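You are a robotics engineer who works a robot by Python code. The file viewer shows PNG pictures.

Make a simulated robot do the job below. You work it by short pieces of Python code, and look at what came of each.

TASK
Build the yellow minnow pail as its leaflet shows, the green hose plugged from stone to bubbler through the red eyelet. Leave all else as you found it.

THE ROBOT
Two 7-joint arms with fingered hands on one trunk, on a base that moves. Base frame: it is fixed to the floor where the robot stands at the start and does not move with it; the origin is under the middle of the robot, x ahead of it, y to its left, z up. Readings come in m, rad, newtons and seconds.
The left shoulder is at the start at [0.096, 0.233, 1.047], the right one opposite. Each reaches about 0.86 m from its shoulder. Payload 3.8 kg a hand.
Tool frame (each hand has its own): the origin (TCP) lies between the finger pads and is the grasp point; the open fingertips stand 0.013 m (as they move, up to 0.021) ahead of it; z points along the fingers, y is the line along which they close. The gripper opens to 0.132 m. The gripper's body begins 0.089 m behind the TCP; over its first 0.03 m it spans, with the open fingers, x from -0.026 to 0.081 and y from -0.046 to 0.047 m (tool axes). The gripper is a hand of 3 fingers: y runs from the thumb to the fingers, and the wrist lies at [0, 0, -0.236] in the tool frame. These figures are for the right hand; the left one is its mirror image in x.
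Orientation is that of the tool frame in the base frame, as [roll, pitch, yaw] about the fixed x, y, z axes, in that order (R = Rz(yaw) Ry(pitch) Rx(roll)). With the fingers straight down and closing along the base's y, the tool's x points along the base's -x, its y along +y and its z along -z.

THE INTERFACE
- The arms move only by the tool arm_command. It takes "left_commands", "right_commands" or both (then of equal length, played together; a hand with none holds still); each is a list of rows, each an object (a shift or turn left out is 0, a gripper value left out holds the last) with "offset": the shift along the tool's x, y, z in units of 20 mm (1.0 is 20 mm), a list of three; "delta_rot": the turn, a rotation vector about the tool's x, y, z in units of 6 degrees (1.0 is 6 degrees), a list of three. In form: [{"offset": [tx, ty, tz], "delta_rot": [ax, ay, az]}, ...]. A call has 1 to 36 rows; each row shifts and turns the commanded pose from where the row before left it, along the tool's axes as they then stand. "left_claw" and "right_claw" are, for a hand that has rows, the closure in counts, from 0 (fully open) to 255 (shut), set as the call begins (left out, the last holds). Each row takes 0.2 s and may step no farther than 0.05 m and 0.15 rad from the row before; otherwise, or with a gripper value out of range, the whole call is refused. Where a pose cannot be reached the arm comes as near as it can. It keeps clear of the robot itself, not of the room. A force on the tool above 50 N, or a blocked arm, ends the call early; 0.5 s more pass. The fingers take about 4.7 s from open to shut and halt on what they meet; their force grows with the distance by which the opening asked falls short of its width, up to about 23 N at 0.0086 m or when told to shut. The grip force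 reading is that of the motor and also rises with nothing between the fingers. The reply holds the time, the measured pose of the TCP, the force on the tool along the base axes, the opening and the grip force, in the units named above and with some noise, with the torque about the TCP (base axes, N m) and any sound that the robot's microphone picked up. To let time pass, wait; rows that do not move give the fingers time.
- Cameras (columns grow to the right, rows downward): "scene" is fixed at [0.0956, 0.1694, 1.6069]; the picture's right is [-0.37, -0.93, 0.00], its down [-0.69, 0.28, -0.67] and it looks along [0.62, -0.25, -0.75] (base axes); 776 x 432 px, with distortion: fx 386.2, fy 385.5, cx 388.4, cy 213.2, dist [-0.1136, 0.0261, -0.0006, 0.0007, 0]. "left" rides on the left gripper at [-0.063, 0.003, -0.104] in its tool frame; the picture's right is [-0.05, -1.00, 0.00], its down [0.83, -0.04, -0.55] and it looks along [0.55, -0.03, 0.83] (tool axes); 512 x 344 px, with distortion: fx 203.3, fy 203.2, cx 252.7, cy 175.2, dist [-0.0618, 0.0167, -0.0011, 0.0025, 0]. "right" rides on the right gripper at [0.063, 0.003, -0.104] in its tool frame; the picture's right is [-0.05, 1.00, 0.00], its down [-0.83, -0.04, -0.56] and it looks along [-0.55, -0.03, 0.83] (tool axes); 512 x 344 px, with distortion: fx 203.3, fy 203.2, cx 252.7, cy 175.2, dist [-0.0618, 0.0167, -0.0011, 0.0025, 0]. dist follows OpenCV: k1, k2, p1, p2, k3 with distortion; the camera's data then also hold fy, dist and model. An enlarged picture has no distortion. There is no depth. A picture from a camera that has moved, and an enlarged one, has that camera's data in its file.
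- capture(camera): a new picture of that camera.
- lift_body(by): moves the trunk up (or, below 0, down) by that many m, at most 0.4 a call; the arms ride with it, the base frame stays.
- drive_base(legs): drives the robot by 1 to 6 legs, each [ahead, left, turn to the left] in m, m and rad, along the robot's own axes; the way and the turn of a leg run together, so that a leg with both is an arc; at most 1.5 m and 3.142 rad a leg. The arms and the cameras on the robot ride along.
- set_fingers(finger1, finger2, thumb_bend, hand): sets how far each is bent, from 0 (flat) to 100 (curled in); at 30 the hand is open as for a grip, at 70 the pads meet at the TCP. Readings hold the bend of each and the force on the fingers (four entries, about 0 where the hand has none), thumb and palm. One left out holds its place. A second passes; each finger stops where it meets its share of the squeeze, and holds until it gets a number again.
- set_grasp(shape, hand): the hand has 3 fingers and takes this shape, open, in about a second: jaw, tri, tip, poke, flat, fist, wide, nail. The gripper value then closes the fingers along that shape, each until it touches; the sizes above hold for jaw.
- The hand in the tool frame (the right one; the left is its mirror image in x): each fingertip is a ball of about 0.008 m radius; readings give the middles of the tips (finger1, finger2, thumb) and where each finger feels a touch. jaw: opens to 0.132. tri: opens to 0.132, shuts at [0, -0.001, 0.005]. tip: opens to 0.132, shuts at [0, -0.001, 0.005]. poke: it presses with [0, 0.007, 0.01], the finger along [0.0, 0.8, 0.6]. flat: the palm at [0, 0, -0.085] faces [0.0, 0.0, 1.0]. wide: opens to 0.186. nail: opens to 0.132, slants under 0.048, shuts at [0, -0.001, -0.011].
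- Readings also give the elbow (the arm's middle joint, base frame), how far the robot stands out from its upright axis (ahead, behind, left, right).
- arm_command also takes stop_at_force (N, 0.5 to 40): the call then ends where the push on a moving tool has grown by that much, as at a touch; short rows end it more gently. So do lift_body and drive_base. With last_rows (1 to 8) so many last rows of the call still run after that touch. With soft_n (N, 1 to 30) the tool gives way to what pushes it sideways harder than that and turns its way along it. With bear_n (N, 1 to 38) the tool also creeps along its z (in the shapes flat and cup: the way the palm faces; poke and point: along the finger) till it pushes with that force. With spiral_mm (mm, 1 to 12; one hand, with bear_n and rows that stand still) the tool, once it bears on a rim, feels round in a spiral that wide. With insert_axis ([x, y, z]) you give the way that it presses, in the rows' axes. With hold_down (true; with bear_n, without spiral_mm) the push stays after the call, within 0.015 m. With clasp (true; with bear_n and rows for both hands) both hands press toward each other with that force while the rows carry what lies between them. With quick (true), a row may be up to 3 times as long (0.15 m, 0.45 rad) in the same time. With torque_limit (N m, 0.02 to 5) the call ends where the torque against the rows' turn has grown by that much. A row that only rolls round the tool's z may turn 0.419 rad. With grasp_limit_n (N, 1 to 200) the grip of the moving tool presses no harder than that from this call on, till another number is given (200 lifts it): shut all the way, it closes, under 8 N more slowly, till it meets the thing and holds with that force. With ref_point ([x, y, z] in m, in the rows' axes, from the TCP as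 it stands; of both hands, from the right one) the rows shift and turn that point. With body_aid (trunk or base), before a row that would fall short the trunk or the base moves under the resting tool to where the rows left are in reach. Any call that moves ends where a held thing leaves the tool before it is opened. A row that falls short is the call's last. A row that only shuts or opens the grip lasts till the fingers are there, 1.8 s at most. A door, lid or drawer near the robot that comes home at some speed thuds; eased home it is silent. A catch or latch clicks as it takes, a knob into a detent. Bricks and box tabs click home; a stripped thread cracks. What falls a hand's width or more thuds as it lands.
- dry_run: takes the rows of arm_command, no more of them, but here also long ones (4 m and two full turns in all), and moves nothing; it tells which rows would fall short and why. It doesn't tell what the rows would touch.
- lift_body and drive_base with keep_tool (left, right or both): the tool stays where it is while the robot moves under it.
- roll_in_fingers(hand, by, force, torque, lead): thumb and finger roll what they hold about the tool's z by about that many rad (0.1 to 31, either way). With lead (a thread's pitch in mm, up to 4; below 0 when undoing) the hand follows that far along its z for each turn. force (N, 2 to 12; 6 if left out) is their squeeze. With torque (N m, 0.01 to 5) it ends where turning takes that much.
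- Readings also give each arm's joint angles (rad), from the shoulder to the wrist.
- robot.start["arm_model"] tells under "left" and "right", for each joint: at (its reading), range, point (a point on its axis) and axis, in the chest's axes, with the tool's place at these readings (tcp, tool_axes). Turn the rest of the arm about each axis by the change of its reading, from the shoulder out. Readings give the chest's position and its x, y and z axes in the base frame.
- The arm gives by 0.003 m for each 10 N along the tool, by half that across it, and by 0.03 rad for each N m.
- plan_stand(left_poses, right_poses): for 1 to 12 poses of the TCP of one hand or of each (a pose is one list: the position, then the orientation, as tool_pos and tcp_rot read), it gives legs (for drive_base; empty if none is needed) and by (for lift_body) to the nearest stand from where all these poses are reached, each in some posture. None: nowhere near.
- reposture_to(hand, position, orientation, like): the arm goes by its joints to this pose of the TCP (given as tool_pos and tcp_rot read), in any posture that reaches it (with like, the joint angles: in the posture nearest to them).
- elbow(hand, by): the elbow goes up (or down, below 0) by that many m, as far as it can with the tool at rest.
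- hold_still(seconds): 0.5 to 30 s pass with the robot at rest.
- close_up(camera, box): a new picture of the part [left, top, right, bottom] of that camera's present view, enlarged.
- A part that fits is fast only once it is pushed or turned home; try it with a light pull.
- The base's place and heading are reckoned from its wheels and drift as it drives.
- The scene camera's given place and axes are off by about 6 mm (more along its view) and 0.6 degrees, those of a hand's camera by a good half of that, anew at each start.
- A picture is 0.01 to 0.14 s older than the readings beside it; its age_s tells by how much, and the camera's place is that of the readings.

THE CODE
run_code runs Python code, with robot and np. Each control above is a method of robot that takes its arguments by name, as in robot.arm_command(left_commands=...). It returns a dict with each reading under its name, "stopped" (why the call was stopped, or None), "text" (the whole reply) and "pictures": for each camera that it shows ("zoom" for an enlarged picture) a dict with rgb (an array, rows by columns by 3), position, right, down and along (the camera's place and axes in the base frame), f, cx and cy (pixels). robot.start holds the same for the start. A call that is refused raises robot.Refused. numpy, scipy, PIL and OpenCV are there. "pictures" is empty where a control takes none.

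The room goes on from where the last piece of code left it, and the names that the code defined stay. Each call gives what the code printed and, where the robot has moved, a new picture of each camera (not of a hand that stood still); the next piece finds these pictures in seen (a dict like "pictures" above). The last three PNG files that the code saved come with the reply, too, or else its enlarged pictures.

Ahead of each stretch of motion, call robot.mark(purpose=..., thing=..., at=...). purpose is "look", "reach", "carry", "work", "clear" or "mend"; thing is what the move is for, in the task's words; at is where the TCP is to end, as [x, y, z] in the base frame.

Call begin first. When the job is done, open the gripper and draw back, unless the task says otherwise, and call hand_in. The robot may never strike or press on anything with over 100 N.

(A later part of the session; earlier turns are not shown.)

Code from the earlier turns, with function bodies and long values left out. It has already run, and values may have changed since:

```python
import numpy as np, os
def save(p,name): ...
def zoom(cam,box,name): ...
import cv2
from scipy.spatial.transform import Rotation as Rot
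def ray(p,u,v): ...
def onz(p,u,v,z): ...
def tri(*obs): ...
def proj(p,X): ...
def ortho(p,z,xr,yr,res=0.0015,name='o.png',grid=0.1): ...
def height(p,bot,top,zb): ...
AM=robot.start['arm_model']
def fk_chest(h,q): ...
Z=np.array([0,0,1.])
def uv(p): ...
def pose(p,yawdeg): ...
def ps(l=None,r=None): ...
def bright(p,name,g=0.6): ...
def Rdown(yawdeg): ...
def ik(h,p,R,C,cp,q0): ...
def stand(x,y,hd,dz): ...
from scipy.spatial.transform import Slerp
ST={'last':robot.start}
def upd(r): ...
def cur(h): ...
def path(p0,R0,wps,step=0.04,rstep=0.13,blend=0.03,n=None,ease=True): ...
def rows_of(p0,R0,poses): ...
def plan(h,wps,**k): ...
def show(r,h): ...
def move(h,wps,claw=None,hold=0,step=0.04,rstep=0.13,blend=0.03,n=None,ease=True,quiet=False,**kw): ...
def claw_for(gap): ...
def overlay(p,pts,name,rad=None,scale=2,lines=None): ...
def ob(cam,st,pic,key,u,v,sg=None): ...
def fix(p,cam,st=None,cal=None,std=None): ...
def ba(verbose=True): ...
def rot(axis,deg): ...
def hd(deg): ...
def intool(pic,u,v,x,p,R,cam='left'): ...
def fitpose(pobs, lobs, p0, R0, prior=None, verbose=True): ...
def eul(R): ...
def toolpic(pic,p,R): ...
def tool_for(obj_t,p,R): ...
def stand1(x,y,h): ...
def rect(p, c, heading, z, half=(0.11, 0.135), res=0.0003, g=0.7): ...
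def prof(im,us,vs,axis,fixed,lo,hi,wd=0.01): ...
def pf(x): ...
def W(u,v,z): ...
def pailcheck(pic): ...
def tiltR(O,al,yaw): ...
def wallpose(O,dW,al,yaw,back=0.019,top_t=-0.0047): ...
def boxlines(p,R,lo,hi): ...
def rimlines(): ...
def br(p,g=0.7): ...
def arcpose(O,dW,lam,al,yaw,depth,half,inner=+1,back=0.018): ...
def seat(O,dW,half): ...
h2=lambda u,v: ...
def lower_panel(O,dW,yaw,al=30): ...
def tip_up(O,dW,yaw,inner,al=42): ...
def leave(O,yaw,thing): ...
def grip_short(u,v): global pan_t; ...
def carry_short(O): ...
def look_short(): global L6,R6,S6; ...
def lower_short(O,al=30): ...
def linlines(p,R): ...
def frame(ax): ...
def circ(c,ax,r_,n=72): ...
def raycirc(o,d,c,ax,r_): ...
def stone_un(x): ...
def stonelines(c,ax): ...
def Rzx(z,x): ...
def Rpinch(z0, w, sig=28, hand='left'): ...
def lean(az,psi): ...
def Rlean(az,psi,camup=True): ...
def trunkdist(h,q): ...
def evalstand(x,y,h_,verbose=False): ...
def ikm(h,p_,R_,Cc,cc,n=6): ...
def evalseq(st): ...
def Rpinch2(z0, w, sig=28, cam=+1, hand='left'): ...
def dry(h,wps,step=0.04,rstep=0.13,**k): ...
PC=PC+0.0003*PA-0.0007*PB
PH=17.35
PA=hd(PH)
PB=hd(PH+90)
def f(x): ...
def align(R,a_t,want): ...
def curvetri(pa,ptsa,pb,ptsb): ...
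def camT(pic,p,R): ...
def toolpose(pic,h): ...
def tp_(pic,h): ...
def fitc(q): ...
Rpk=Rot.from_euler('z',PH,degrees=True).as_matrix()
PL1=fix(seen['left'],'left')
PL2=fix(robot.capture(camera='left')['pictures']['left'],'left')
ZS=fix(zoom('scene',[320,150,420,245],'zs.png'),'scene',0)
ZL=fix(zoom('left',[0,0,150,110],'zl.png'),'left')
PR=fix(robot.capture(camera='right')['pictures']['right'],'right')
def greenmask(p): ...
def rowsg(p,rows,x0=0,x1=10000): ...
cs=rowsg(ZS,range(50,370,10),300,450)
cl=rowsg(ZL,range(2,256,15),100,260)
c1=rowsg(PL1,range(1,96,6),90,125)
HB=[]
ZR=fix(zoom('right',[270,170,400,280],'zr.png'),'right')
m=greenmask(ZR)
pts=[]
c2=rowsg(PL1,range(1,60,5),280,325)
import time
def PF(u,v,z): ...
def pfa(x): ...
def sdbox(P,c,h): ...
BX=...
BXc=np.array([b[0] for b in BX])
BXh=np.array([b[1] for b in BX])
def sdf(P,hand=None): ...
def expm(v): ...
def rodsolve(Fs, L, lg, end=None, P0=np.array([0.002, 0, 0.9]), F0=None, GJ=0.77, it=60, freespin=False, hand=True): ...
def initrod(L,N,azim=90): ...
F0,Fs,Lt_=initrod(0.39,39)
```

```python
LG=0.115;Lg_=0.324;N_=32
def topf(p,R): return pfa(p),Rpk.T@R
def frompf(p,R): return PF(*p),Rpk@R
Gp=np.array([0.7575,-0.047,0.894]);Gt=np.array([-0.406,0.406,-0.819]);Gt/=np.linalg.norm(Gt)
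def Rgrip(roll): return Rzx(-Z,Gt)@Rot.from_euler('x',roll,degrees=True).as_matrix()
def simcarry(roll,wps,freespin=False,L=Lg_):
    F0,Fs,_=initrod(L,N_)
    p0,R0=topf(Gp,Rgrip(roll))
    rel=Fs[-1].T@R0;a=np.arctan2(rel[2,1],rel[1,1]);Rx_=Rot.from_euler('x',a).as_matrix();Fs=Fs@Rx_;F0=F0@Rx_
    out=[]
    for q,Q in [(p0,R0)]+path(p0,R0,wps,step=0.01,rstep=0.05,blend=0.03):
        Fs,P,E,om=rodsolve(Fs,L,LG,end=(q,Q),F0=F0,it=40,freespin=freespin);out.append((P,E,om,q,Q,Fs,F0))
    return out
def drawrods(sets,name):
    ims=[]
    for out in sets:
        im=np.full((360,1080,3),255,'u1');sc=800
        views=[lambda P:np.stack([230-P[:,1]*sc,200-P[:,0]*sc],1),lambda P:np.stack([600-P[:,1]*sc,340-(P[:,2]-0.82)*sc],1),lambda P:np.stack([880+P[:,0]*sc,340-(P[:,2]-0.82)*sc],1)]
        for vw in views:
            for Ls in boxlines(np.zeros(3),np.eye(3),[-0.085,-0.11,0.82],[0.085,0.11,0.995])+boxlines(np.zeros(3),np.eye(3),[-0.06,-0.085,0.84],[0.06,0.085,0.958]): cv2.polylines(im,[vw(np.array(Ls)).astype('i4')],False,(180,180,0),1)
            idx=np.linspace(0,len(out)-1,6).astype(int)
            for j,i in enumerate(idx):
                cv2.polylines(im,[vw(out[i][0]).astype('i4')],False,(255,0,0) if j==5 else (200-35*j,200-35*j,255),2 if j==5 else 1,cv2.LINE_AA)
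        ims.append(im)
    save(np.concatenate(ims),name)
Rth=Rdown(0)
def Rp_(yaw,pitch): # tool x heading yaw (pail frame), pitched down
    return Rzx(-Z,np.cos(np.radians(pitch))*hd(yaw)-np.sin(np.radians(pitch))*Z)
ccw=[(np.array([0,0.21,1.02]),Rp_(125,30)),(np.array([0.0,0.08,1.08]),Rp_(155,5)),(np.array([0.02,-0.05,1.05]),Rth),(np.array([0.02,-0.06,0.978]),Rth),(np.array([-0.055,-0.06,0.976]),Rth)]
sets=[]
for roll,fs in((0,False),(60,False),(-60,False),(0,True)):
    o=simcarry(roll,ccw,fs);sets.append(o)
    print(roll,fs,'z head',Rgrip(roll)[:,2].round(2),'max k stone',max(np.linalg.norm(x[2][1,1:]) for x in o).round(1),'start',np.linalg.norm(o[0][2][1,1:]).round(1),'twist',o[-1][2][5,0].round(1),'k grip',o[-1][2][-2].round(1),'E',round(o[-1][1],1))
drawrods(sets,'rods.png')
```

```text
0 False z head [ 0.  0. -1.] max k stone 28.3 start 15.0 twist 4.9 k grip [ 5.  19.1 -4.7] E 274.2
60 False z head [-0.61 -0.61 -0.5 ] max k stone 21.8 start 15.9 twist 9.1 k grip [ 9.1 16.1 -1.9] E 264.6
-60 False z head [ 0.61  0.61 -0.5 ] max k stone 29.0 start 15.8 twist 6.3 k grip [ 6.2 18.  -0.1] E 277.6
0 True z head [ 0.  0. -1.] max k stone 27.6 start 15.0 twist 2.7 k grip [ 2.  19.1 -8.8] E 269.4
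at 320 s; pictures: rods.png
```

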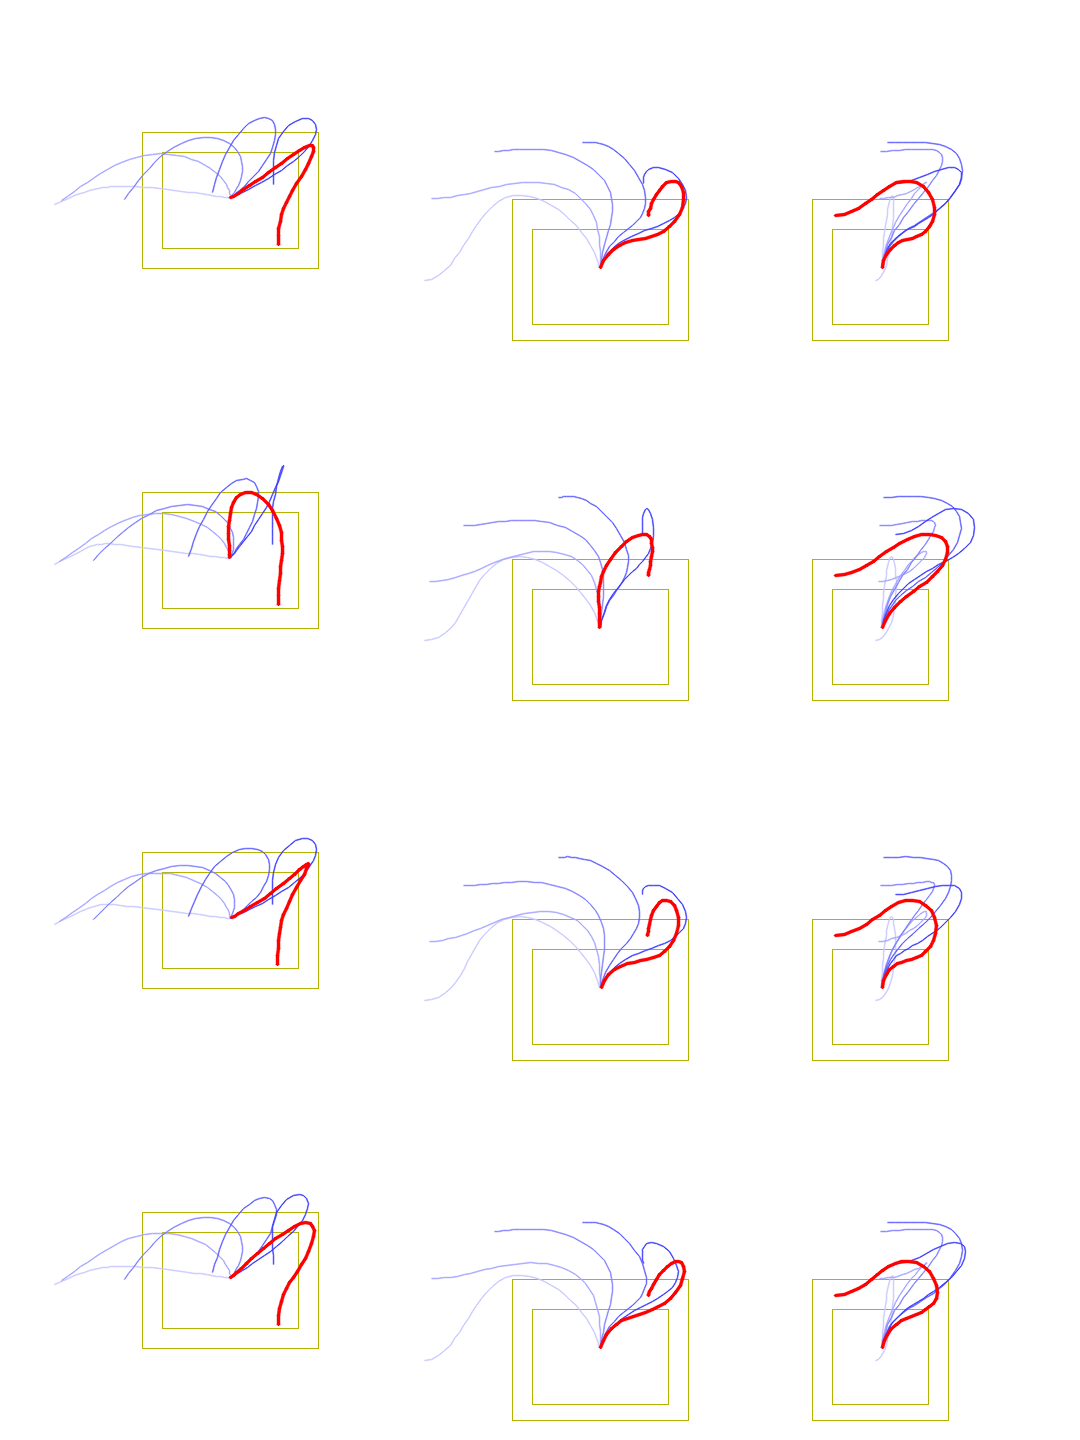

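```python
def Rxz(x,z):
    x=x/np.linalg.norm(x);z=z-(z@x)*x;z/=np.linalg.norm(z);return np.stack([x,np.cross(z,x),z],1)
def Rgrip(roll): return Rxz(Gt,-Z)@Rot.from_euler('x',roll,degrees=True).as_matrix()
def Rp_(yaw,pitch,roll=0): return Rxz(np.cos(np.radians(pitch))*hd(yaw)-np.sin(np.radians(pitch))*Z,-Z)@Rot.from_euler('x',roll,degrees=True).as_matrix()
Gp=np.array([0.7592,-0.0487,0.899])
p,R=cur('left')
Rth=Rp_(168,0,10);print(Rth[:,2])
ccw=[(np.array([0,0.21,1.01]),Rp_(125,30)),(np.array([0.0,0.08,1.075]),Rp_(150,5,5)),(np.array([0.022,-0.05,1.05]),Rth),(np.array([0.025,-0.06,0.985]),Rth),(np.array([-0.055,-0.06,0.976]),Rth)]
sets=[]
for roll in(0,-25,-50):
    Rg=Rgrip(roll);print(roll,Rg[:,2])
    pre=Gp-0.055*Rg[:,2]
    wps=[(p-0.045*R[:,2],R),(PF(-0.135,0.16,0.97),Slerp([0,1],Rot.from_matrix([R,Rg]))(0.4).as_matrix()),(pre-0.02*Rg[:,2],Rg),(Gp,Rg)]
    dry('left',wps)
    dry('left',wps+[frompf(*w) for w in ccw])
    o=simcarry(roll,ccw,L=0.316);sets.append(o)
    print('max k stone',max(np.linalg.norm(x[2][1,1:]) for x in o).round(1),'twist',o[-1][2][5,0].round(1))
drawrods(sets,'rods.png')
```

```text
[-0.0361 -0.1699 -0.9848]
0 [ 0.579 -0.579 -0.574]
left hand would fall short: row 5, 6, 7, 8, 9, 10 (row 5: joint 4 at its end (1 is at the shoulder); short by 0.023 m and 0.105 rad; another posture of the arm reaches the last pose; with body_aid the robot looks for a place from which the rows are in reach)
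left fingertips at the last pose, as now bent (base frame): [[0.791, -0.031, 0.906], [0.781, -0.022, 0.886], [0.736, -0.076, 0.897]]
left hand would fall short: row 5, 6, 7, 8, 9, 10, 11, 21, 22, 23, 24, 25 (row 5: joint 3, 4 at its end (1 is at the shoulder); short by 0.014 m and 0.07 rad; another posture of the arm reaches the last pose; with body_aid the robot looks for a place from which the rows are in reach)
left fingertips at the last pose, as now bent (base frame): [[0.802, -0.293, 0.965], [0.778, -0.296, 0.965], [0.797, -0.364, 0.978]]
max k stone 26.6 twist 7.7
-25 [ 0.8236 -0.2259 -0.5203]
left hand would fall short: row 5, 6, 7, 8, 9 (row 5: joint 4 at its end (1 is at the shoulder); short by 0.026 m and 0.105 rad; another posture of the arm reaches the last pose; with body_aid the robot looks for a place from which the rows are in reach)
left fingertips at the last pose, as now bent (base frame): [[0.782, -0.023, 0.915], [0.771, -0.014, 0.895], [0.748, -0.081, 0.888]]
left hand would fall short: row 4, 5, 6, 7, 8, 9, 21, 22, 23, 24 (row 4: joint 4 at its end (1 is at the shoulder); short by 0.004 m and 0.017 rad; another posture of the arm reaches the last pose; with body_aid the robot looks for a place from which the rows are in reach)
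left fingertips at the last pose, as now bent (base frame): [[0.802, -0.293, 0.965], [0.779, -0.296, 0.965], [0.797, -0.364, 0.978]]
max k stone 27.3 twist 8.6
-50 [ 0.9138  0.1695 -0.369 ]
left hand would fall short: row 5, 6, 7, 8 (row 5: joint 1, 3, 4 at its end (1 is at the shoulder); short by 0.017 m and 0.087 rad; another posture of the arm reaches the last pose; with body_aid the robot looks for a place from which the rows are in reach)
left fingertips at the last pose, as now bent (base frame): [[0.769, -0.021, 0.922], [0.759, -0.012, 0.902], [0.762, -0.08, 0.882]]
left hand would fall short: row 5, 6, 7, 8, 24, 25, 26 (row 5: joint 4 at its end (1 is at the shoulder); short by 0.023 m and 0.105 rad; another posture of the arm reaches the last pose; with body_aid the robot looks for a place from which the rows are in reach)
left fingertips at the last pose, as now bent (base frame): [[0.802, -0.293, 0.965], [0.779, -0.296, 0.965], [0.797, -0.364, 0.978]]
max k stone 28.2 twist 9.3
at 320 s; pictures: scene, rods.png
```

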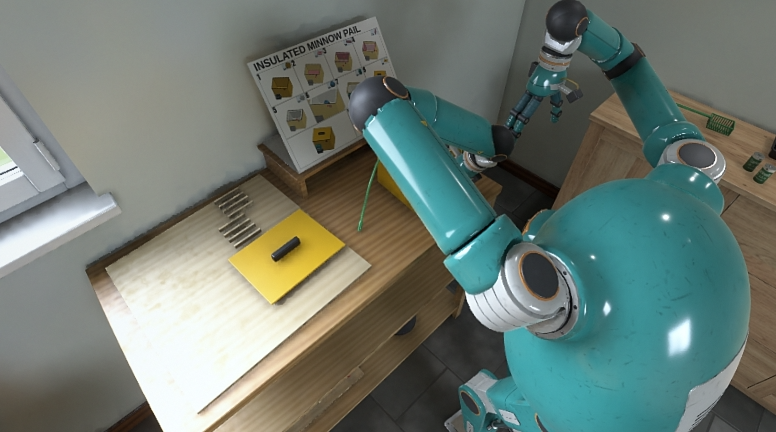

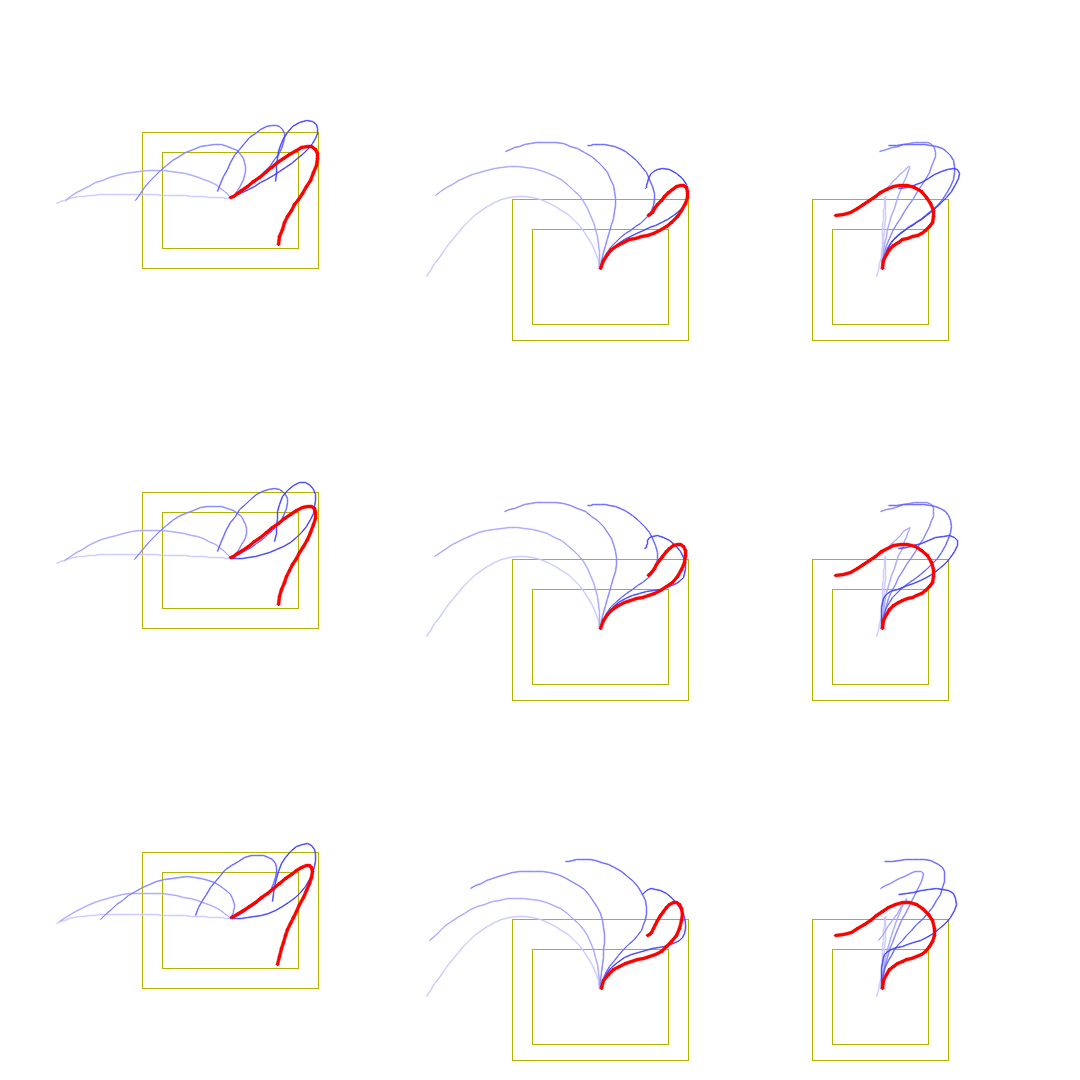

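```python
Lr=ST['last'];Cc=np.array(Lr['chest axes']).T;cc=np.array(Lr['chest position'])
SH={}
for h in('left','right'):
    a,b,pts=fk_chest(h,Lr[h+'_joint angles']);SH[h]=cc+Cc@pts[1];print(h,(cc+pts@Cc.T).round(3).tolist(),AM[h]['range'])
    q=np.array(Lr[h+'_joint angles']);q[3]=AM[h]['range'][3][1];a,b,pts=fk_chest(h,q);print('min',np.linalg.norm(a-0.236*b[:,2]-pts[1]))
def wd(h,p,R): return round(float(np.linalg.norm(p-0.236*R[:,2]-SH[h])),3)
p,R=cur('left');print(wd('left',p,R))
for roll in(-25,0,15,30):
    Rg=Rgrip(roll);print(roll,Rg[:,2],wd('left',Gp,Rg),wd('left',Gp-0.06*Rg[:,2],Rg))
print([wd('left',*frompf(*w)) for w in ccw])
```

```text
left [[0.264, -0.156, 1.132], [0.279, -0.093, 1.157], [0.361, -0.062, 1.198], [0.566, -0.012, 1.283], [0.591, -0.097, 1.238], [0.583, -0.269, 1.131], [0.61, -0.26, 1.084]] [[-1.15192, 2.96706], [-0.40143, 2.56563], [-2.56563, 2.56563], [0.03491, 2.51327], [-2.86234, 2.86234], [-2.00713, 2.00713], [-3.00197, 3.00197]]
min 0.24913268904843913
right [[0.321, -0.499, 1.132], [0.357, -0.555, 1.149], [0.445, -0.593, 1.162], [0.658, -0.658, 1.21], [0.666, -0.573, 1.262], [0.623, -0.396, 1.349], [0.623, -0.396, 1.294]] [[-1.15192, 2.96706], [-0.40143, 2.56563], [-2.56563, 2.56563], [0.03491, 2.51327], [-2.86234, 2.86234], [-2.00713, 2.00713], [-3.00197, 3.00197]]
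min 0.24879523471659604
0.353
-25 [ 0.8236 -0.2259 -0.5203] 0.331 0.281
0 [ 0.579 -0.579 -0.574] 0.407 0.387
15 [ 0.3763 -0.7423 -0.5545] 0.466 0.463
30 [ 0.1479 -0.855  -0.4971] 0.528 0.54
[0.413, 0.535, 0.616, 0.614, 0.549]
at 320 s; pictures: none, as the robot has not moved
```

```python
p,R=cur('left')
Rth=Rp_(168,0,22)
ccw=[(np.array([0,0.205,1.0]),Rp_(125,30,12)),(np.array([0.01,0.09,1.055]),Rp_(150,3,18)),(np.array([0.025,-0.04,1.03]),Rth),(np.array([0.025,-0.06,0.985]),Rth),(np.array([-0.055,-0.06,0.976]),Rth)]
print([wd('left',*frompf(*w)) for w in ccw])
Rg=Rgrip(5);pre=Gp-0.05*Rg[:,2];print(pfa(p),pfa(pre))
Rmid=Rp_(135,28,12)
wa=[(p-0.014*PA+0.035*Z,Rlean(15,24)),frompf(np.array([-0.125,0.165,0.97]),Rmid),(pre-0.02*Rg[:,2]-0.01*PA,Rg),(pre,Rg)]
print([wd('left',*w) for w in path(p,R,wa)])
dry('left',wa+[(Gp,Rg)])
dry('left',wa+[(Gp,Rg)]+[frompf(*w) for w in ccw])
def handpts(h,gap):
    g_=gap/2+0.008;s=1 if h=='right' else -1;P=[]
    for x in(0.012,-0.012): P+=[(x,g_,0.005,0.008),(x,g_,0.012,0.005),(x,g_+0.006,-0.022,0.011),(x,g_/2+0.024,-0.055,0.012),(x,0.033,-0.089,0.014)]
    P+=[(0,-g_,0.004,0.008),(0,-g_,0.011,0.005),(0,-g_-0.006,-0.022,0.011),(0,-g_/2-0.024,-0.055,0.012),(0,-0.033,-0.089,0.014)]
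    for y in(-0.022,0,0.022):
        for z in(-0.113,-0.15,-0.19): P.append((0,y,z,0.027))
    P+=[(0,0,-0.236,0.045),(s*0.063,0.003,-0.11,0.022),(s*0.04,0,-0.12,0.018),(s*0.063,0.018,-0.11,0.016),(s*0.063,-0.012,-0.11,0.016)]
    return np.array(P)
def clear_pail(h,poses,gap,extra=None):
    H=handpts(h,gap);out=[]
    for q,Q in poses:
        X=np.array([pfa(x) for x in q+H[:,:3]@Q.T]);d=sdf(X)
        d=np.minimum(d,sdbox(X,np.array([-0.1125,0.061,0.89]),np.array([0.019,0.029,0.05])))
        d=np.minimum(d,sdbox(X,np.array([-0.1125,0.061,0.946]),np.array([0.0025,0.0025,0.006])))-H[:,3]
        out.append(round(float(d.min()),3))
    return out
print(clear_pail('left',[(p,R)]+path(p,R,wa,step=0.02,rstep=0.08,blend=0.015),0.07))
```

```text
[0.452, 0.55, 0.593, 0.597, 0.529]
[-0.1171  0.0606  0.9276] [-0.0198  0.2551  0.9276]
[0.353, 0.344, 0.327, 0.313, 0.304, 0.3, 0.301, 0.307, 0.314, 0.326, 0.346, 0.373, 0.403, 0.414]
every row is in reach
left fingertips at the last pose, as now bent (base frame): [[0.793, -0.033, 0.904], [0.782, -0.024, 0.885], [0.734, -0.074, 0.899]]
every row is in reach
left fingertips at the last pose, as now bent (base frame): [[0.802, -0.296, 0.958], [0.779, -0.299, 0.958], [0.797, -0.362, 0.985]]
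[0.004, 0.005, 0.008, 0.011, 0.01, 0.011, 0.014, 0.017, 0.019, 0.022, 0.025, 0.032, 0.04, 0.05, 0.058, 0.059, 0.065, 0.075, 0.088, 0.1, 0.096, 0.089, 0.084]
at 320 s; pictures: scene
```

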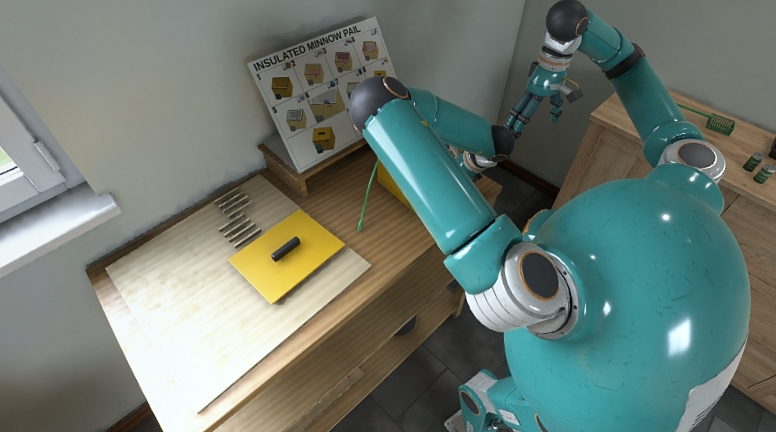

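```python
HC=np.array([[0.012,0.113,1.001],[0.012,0.135,0.993],[0.012,0.155,0.978],[0.011,0.171,0.961],[0.0086,0.1856,0.9437],[0.0025,0.2026,0.9215],[-0.004,0.2166,0.8982],[-0.014,0.236,0.868],[-0.0243,0.2537,0.8441]])
wa=[(p-0.016*PA+0.048*Z,Rlean(15,24)),frompf(np.array([-0.125,0.19,0.98]),Rmid),(pre-0.02*Rg[:,2]-0.015*PA,Rg),(pre,Rg)]
ps=path(p,R,wa,step=0.035,rstep=0.11,blend=0.02);H=handpts('left',0.072)
dh=[round(float((np.linalg.norm(np.array([pfa(x) for x in q+H[:,:3]@Q.T])[:,None]-HC[None],axis=2).min(1)-H[:,3]).min()),3) for q,Q in ps]
dp=clear_pail('left',ps,0.072);print(dh,dp)
d=dry('left',wa,step=0.035,rstep=0.11,blend=0.02)
if min(dh)>0.015 and min(dp)>0.003 and 'every row' in d['text']:
    robot.mark(purpose='clear',thing='bubbler',at=[float(x) for x in wa[0][0]])
    r=move('left',[],claw=claw_for(0.072),hold=2)
    NB0=fix(r['pictures']['left'],'left') if 'left' in r['pictures'] else None
    NB1=fix(zoom('left',[170,90,320,210],'nb.png'),'left')
    if ST['last']['left_finger_gap']>0.066:
        robot.mark(purpose='reach',thing='green hose',at=[float(x) for x in Gp])
        r=move('left',wa,step=0.035,rstep=0.11,blend=0.02)
```

```text
[0.125, 0.123, 0.119, 0.113, 0.107, 0.102, 0.097, 0.094, 0.091, 0.086, 0.071, 0.059, 0.054, 0.06, 0.059, 0.054] [0.007, 0.016, 0.014, 0.017, 0.025, 0.03, 0.035, 0.047, 0.062, 0.071, 0.074, 0.081, 0.094, 0.1, 0.091, 0.084]
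every row is in reach
left fingertips at the last pose, as now bent (base frame): [[0.767, -0.001, 0.933], [0.756, 0.008, 0.913], [0.708, -0.042, 0.927]]
t 321.0 stop: None
  left pos [ 0.6984 -0.2314  0.9275] rpy [ 179.6   30.7 -162.9] F [-0.8, 0.1, 0.4] T [-0.04, -0.01, -0.01] gap 0.071 gf 0.0 ff [0.1, 0.1, 0.1, 0.1, 0.0, 0.0] bend [48.0, 49.0, 48.0] q [2.269, 0.684, -1.831, 2.133, -1.897, 1.264, 0.572]
  > left joints allow a turn about the tool's z of: [3.665, -2.793]
t 324.7 stop: None
  left pos [ 0.7328 -0.0168  0.9285] rpy [-174.7   54.9  135.4] F [0.7, -0.6, 0.2] T [0.03, -0.01, -0.01] gap 0.0711 gf 0.0 ff [0.0, 0.1, 0.0, 0.0, 0.1, 0.0] bend [48.0, 48.0, 48.0] q [1.487, 1.63, -1.511, 1.904, -0.464, 0.426, -2.796]
  > left joints allow a turn about the tool's z of: [0.698, -6.283]
at 325 s; pictures: scene, left, nb.png
```

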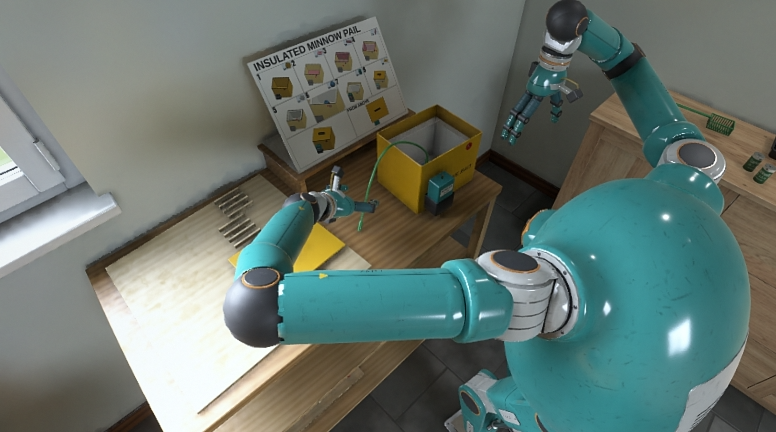

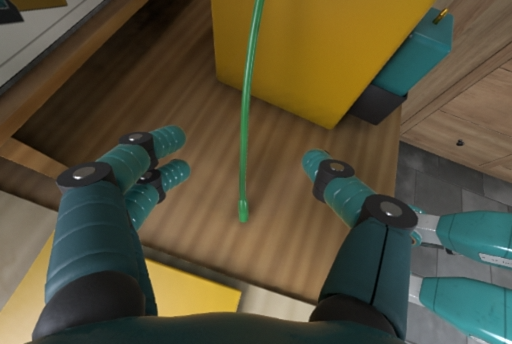

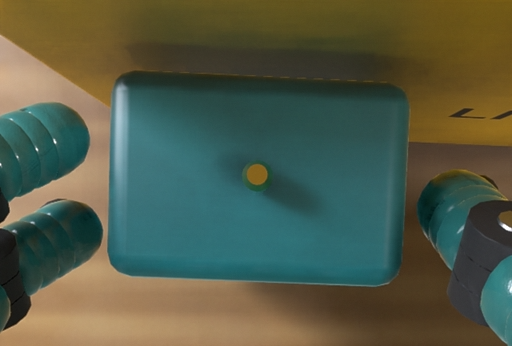

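```python
ZH=fix(zoom('left',[160,80,330,240],'zh.png'),'left')
print(ZH['rgb'].shape)
ch=rowsg(ZH,range(5,300,12),200,290);print(ch)
Hs=[]
for pb,cb,nm in((ZL,cl,'L2'),(PL1,c1,'L1'),(ZS,cs,'S')):
    res=curvetri(pb,cb,ZH,ch)
    P=np.array([X for X,e in res if e[0]<0.0005]);Q=(P-Gp)@Rg;Q=Q[(Q[:,0]>-0.03)&(Q[:,0]<0.045)]
    print(nm,len(Q),np.polyfit(Q[:,0],Q[:,1],1),np.polyfit(Q[:,0],Q[:,2],1))
SN=fix(zoom('scene',[370,100,490,220],'sn.png'),'scene',0)
LN=fix(zoom('left',[400,0,480,60],'ln.png'),'left')
```

```text
(346, 512, 3)
[(np.float64(262.0), 5), (np.float64(261.0), 17), (np.float64(259.5), 29), (np.float64(258.5), 41), (np.float64(258.0), 53), (np.float64(257.0), 65), (np.float64(256.5), 77), (np.float64(256.0), 89), (np.float64(255.5), 101), (np.float64(255.0), 113), (np.float64(255.0), 125), (np.float64(254.5), 137), (np.float64(254.0), 149), (np.float64(253.5), 161), (np.float64(253.0), 173), (np.float64(252.5), 185), (np.float64(252.0), 197), (np.float64(251.0), 209), (np.float64(251.0), 221), (np.float64(251.0), 233), (np.float64(251.5), 245), (np.float64(252.5), 257), (np.float64(253.0), 269), (np.float64(253.5), 281), (np.float64(254.0), 293)]
L2 9 [0.0028 0.0017] [-0.0179  0.0011]
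L1 8 [0.0044 0.0017] [-0.0193 -0.    ]
S 13 [0.0048 0.0018] [-0.0177  0.0039]
at 325 s; pictures: zh.png, sn.png, ln.png
```

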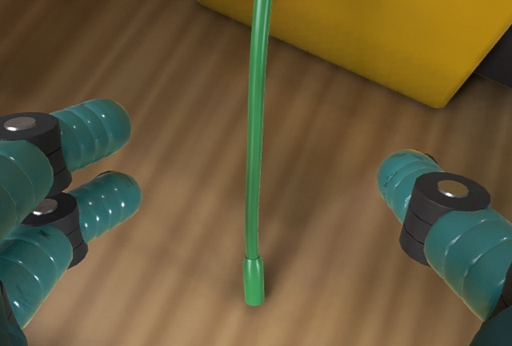

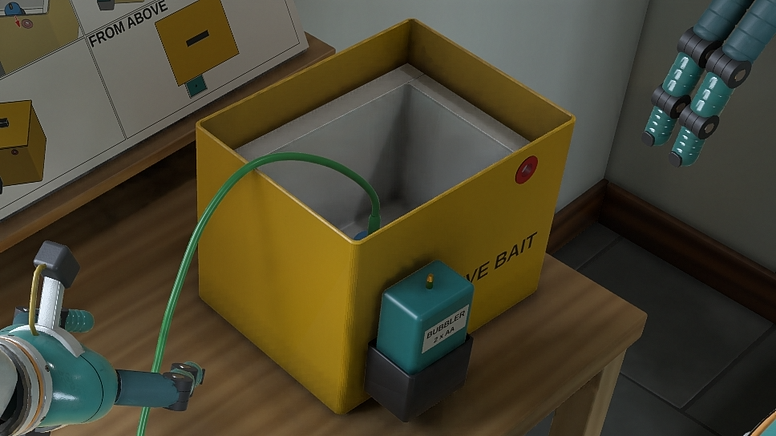

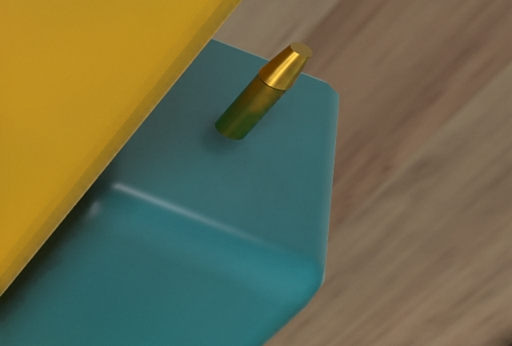

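```python
NT,e=tri((LN,302,49),(NB1,256.5,174),(SN,430.5,274));NBs,e2_=tri((LN,231,130),(NB1,256.5,176),(SN,429.5,286));print(NT,pfa(NT),e,NBs,pfa(NBs),e2_)
print(tri((LN,302,49),(NB1,256.5,174)),tri((LN,231,130),(NB1,256.5,176)))
gq=Gp+Rg@np.array([0,0.002,-0.002])
r=move('left',[(gq,Rg)],claw=claw_for(0.024),n=6)
Z1=zoom('left',[170,90,330,220],'z1.png')
Z2=zoom('scene',[330,170,400,240],'z2.png')
p,R=cur('left');print((Gp+Rg@np.array([0,0.0017,0.001])-p)@R,ST['last']['left_fingertips'])
```

```text
[ 0.7033 -0.2302  0.9557] [-0.1122  0.0603  0.9557] [0.0006, 0.0007, 0.001] [ 0.7032 -0.2303  0.9446] [-0.1123  0.0603  0.9446] [0.0006, 0.0009, 0.0013]
(array([ 0.7032, -0.2297,  0.9552]), [0.0003, 0.0003]) (array([ 0.7033, -0.2293,  0.9443]), [0.0, 0.0])
t 326.3 stop: None
  left pos [ 0.7589 -0.0459  0.8982] rpy [-174.6   54.8  135.4] F [-0.4, 0.0, -0.4] T [0.01, 0.0, -0.02] gap 0.0258 gf 3.6 ff [0.0, 0.0, 0.1, 0.0, 0.0, 0.0] bend [63.0, 63.0, 63.0] q [1.44, 1.478, -1.491, 1.833, -0.571, 0.353, -2.709]
  > left joints allow a turn about the tool's z of: [0.698, -6.283]
[-0.0019  0.      0.0025] [[-0.0115, 0.02, 0.0033], [0.012, 0.0197, 0.0055], [0.0003, -0.0199, 0.0029]]
at 326 s; pictures: scene, left, z1.png, z2.png
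```

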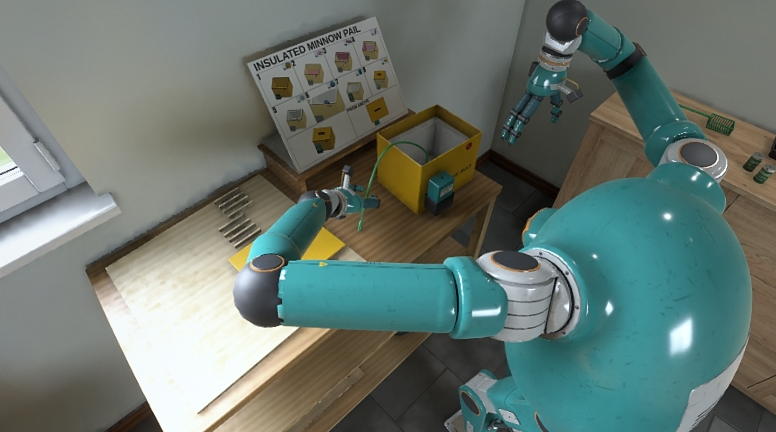

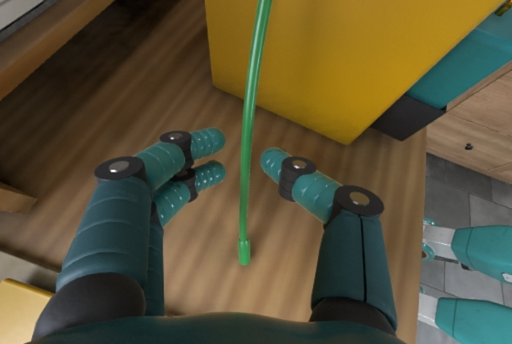

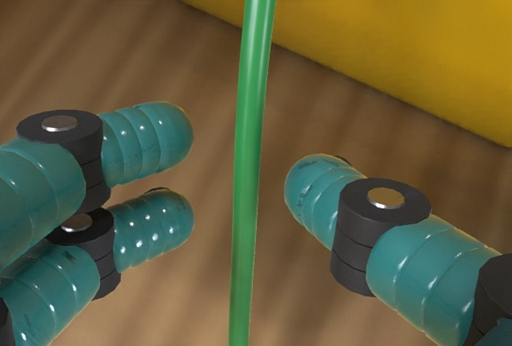

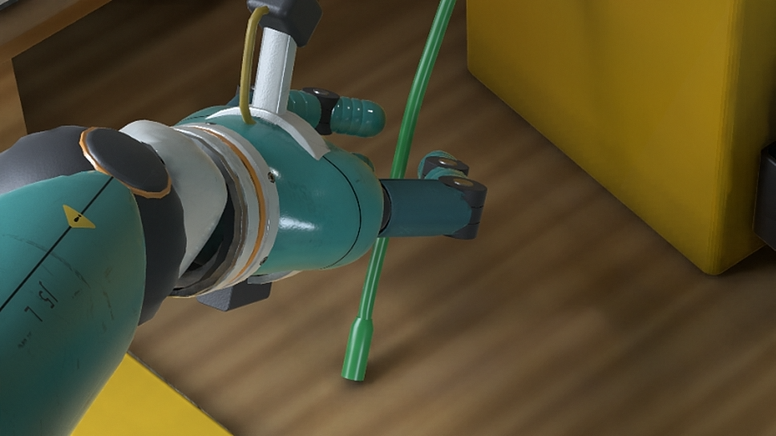

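```python
r=move('left',[],claw=255,hold=4,grasp_limit_n=4)
print(ST['last']['left_fingertips'])
Z1=zoom('left',[150,90,370,290],'z1.png')
Z2=zoom('scene',[330,170,400,240],'z2.png')
```

```text
t 328.6 stop: None
  left pos [ 0.7588 -0.046   0.8984] rpy [-174.6   54.8  135.4] F [0.1, 0.5, 0.1] T [0.01, 0.01, 0.0] gap 0.0002 gf 4.0 ff [0.0, 0.0, 0.0, 0.0, 0.0, 0.0] bend [70.0, 70.0, 70.0] q [1.44, 1.478, -1.491, 1.834, -0.571, 0.353, -2.709]
  > left joints allow a turn about the tool's z of: [0.698, -6.283]
[[-0.0124, 0.0071, 0.0065], [0.0123, 0.0079, 0.0073], [0.0003, -0.009, 0.0059]]
at 329 s; pictures: scene, left, z1.png, z2.png
```

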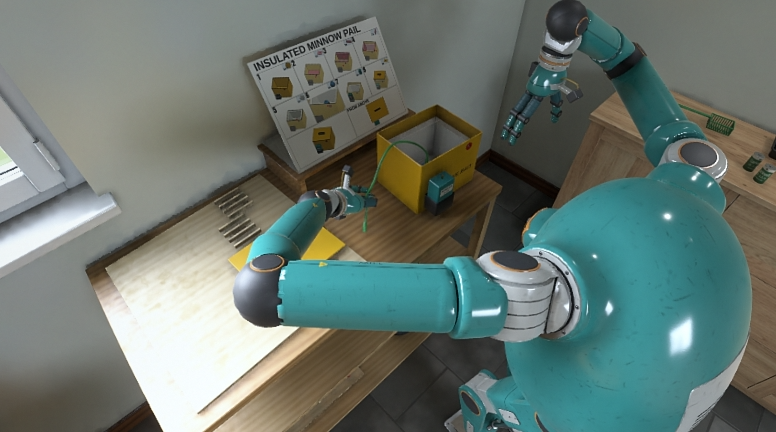

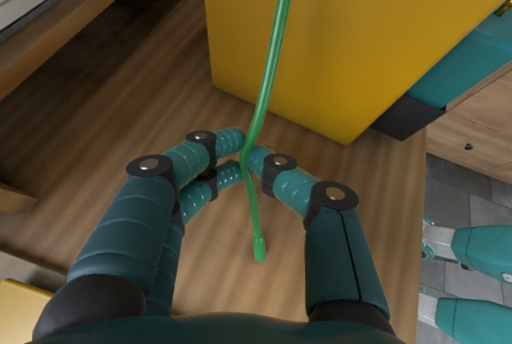

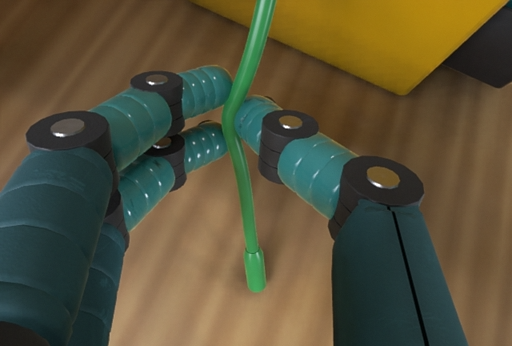

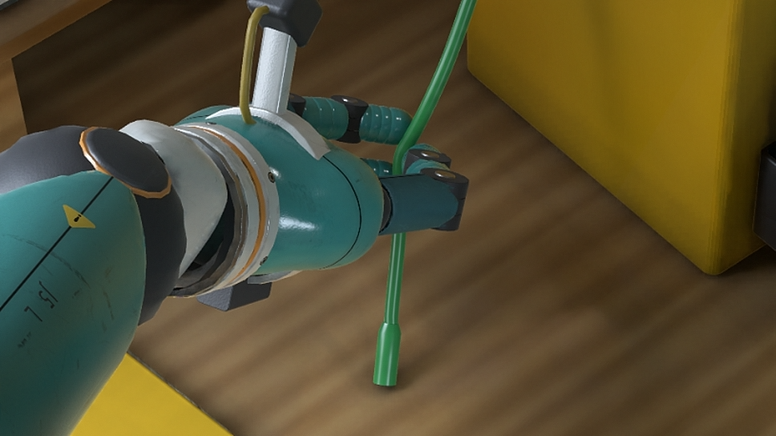

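```python
p,R=cur('left')
Z3=zoom('left',[215,115,285,195],'z3.png');Z3t=tp_(Z3,'left')
Z4=fix(zoom('scene',[355,185,385,210],'z4.png'),'scene',0)
tips=np.array([[-0.0124,0.0075,0.0068],[0.0123,0.0075,0.0068],[0,-0.009,0.006]])
overlay(Z3t,tips,'z3.png',rad=0.008,scale=2)
overlay(Z4,p+tips@R.T,'z4.png',rad=0.008,scale=1)
```

```text
at 329 s; pictures: z3.png, z4.png
```

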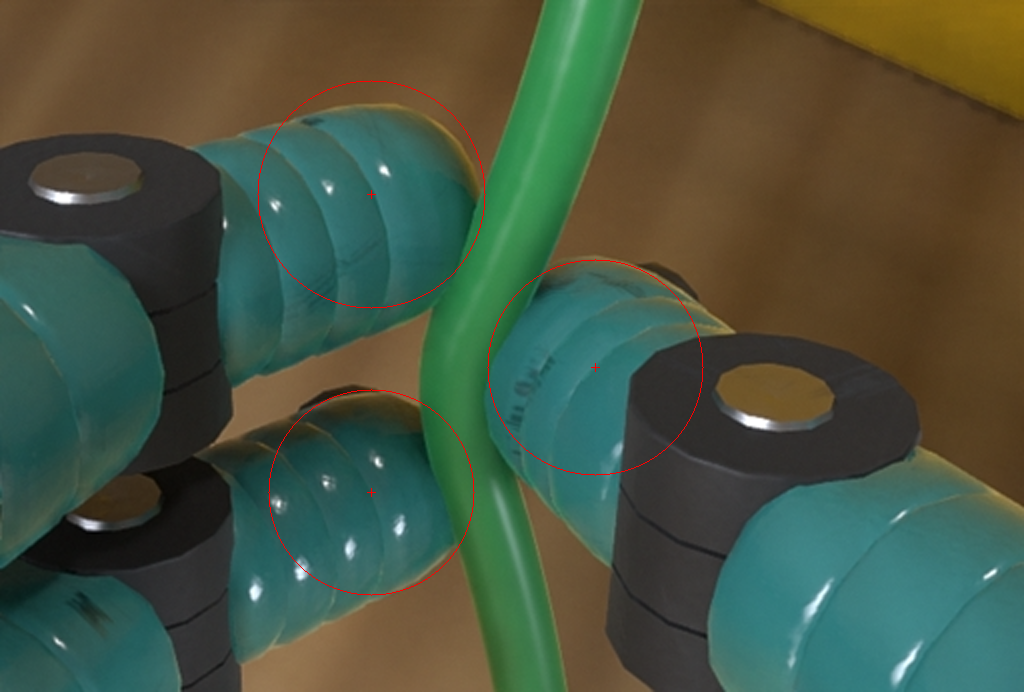

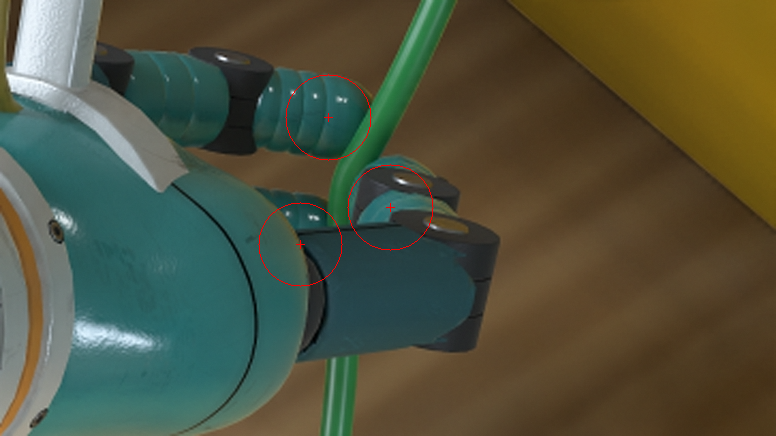

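```python
Sfull=fix(robot.capture(camera='scene')['pictures']['scene'],'scene',0)
print('cab corner',tri((Sfull,590,115),(PR,145,97)))
def Rr(el,az=PH+90,xd=None): return Rzx(np.cos(np.radians(el))*hd(az)-np.sin(np.radians(el))*Z,PA if xd is None else xd)
RG=Rr(35);gR=PF(-0.1325,-0.06,0.972);preR=gR-0.055*RG[:,2]
pr,Rr0=cur('right')
Rplug=Rzx(hd(55),Z)
for sgn in(1,-1):
    zm=(Rr0[:,2]+RG[:,2]);Rm_=Rzx(zm,sgn*PB)
    wr=[((pr+preR)/2-0.03*PB+0.01*Z,Rm_),(preR,RG)]
    print(sgn);dry('right',wr+[(gR,RG)])
    dry('right',wr+[(gR,RG),(PF(-0.30,-0.05,1.0),Rr(35)),(PF(-0.22,0.04,1.03),Rzx(lean(85,75),Z+PA-0.5*PB)),(NT+0.04*Z,Rplug),(NT+0.01*Z,Rplug)])
```

```text
cab corner (array([ 0.5517, -0.4324,  1.1893]), [0.0221, 0.0221])
1
every row is in reach
right fingertips at the last pose, as now bent (base frame): [[0.744, -0.385, 0.907], [0.721, -0.393, 0.907], [0.707, -0.308, 1.03]]
every row is in reach
right fingertips at the last pose, as now bent (base frame): [[0.768, -0.27, 0.976], [0.768, -0.27, 0.952], [0.645, -0.185, 0.964]]
-1
right hand would fall short: row 22, 23, 24, 25, 26, 27, 28 (row 22: joint 7 at its end (1 is at the shoulder); short by 0.005 m and 0.105 rad; another posture of the arm reaches the last pose; with body_aid the robot looks for a place from which the rows are in reach)
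right fingertips at the last pose, as now bent (base frame): [[0.744, -0.385, 0.908], [0.721, -0.392, 0.908], [0.707, -0.308, 1.03]]
right hand would fall short: row 17, 18, 19, 20, 21, 22, 23, 24, 25, 26, 27, 28, 29, 30, 31, 32, 33, 34, 35, 36 (row 17: joint 6, 7 at its end (1 is at the shoulder); short by 0.008 m and 0.157 rad; another posture of the arm reaches the last pose; with body_aid the robot looks for a place from which the rows are in reach)
right fingertips at the last pose, as now bent (base frame): [[0.768, -0.27, 0.976], [0.768, -0.27, 0.952], [0.645, -0.185, 0.964]]
at 329 s; pictures: scene
```

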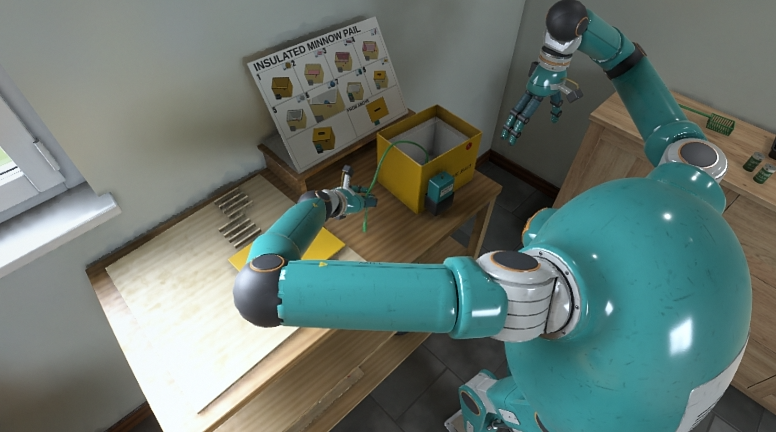

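```python
cb_=onz(PR,147,98,0);print('cab foot',cb_,onz(PR,88,0,0),onz(PR,88,137,0))
o,d=ray(Sfull,590,115);t=((cb_-o)[:2]@d[:2])/(d[:2]@d[:2]);print(o+t*d)
p,R=cur('left')
Rth=Rp_(163,-3,20)
wl=[frompf(np.array([-0.002,0.222,0.93]),Rpk.T@R),frompf(np.array([0,0.195,1.01]),Rp_(122,30,12)),frompf(np.array([0.01,0.09,1.055]),Rp_(145,3,18)),frompf(np.array([0.025,-0.03,1.035]),Rth)]
d=dry('left',wl,step=0.022,rstep=0.08)
if 'every row' in d['text']:
    robot.mark(purpose='carry',thing='green hose',at=[float(x) for x in PF(0.025,-0.06,0.98)])
    r=move('left',wl,step=0.022,rstep=0.08,hold=2)
    ZR=fix(zoom('right',[220,130,420,330],'zr.png'),'right')
```

```text
cab foot [ 0.8961 -0.9908  0.    ] [ 0.4629 -1.2077  0.    ] [ 1.1892 -1.4352  0.    ]
[ 0.9122 -0.9794  0.8318]
every row is in reach
left fingertips at the last pose, as now bent (base frame): [[0.872, -0.272, 1.026], [0.848, -0.271, 1.027], [0.86, -0.286, 1.033]]
t 333.6 stop: None
  left pos [ 0.8602 -0.2766  1.0361] rpy [-160.   -3. -180.] F [0.3, 0.3, 0.6] T [0.0, 0.02, 0.0] gap 0.0002 gf 4.4 ff [0.0, 0.1, 0.1, 0.1, 0.0, 0.0] bend [70.0, 70.0, 70.0] q [2.21, 0.408, -1.824, 0.621, -0.63, 1.454, -1.143]
  > left joints allow a turn about the tool's z of: [1.92, -4.363]
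at 334 s; pictures: scene, left, zr.png
```

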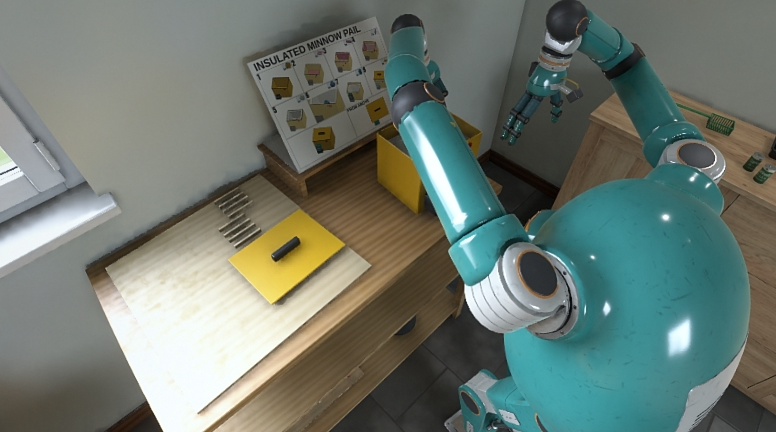

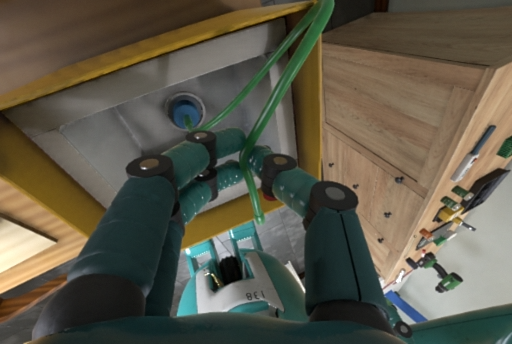

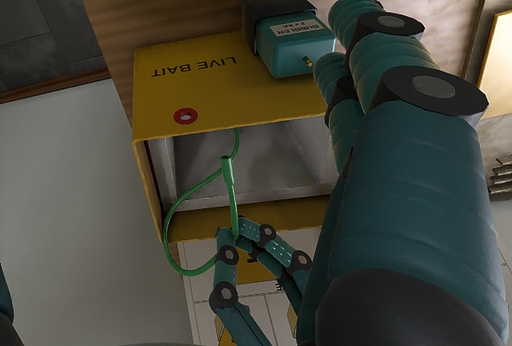

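```python
A1_=zoom('left',[230,165,290,235],'a1.png');A2_=zoom('right',[295,210,335,255],'a2.png')
A3_=zoom('right',[265,183,297,215],'a3.png')
```

```text
at 334 s; pictures: a1.png, a2.png, a3.png
```

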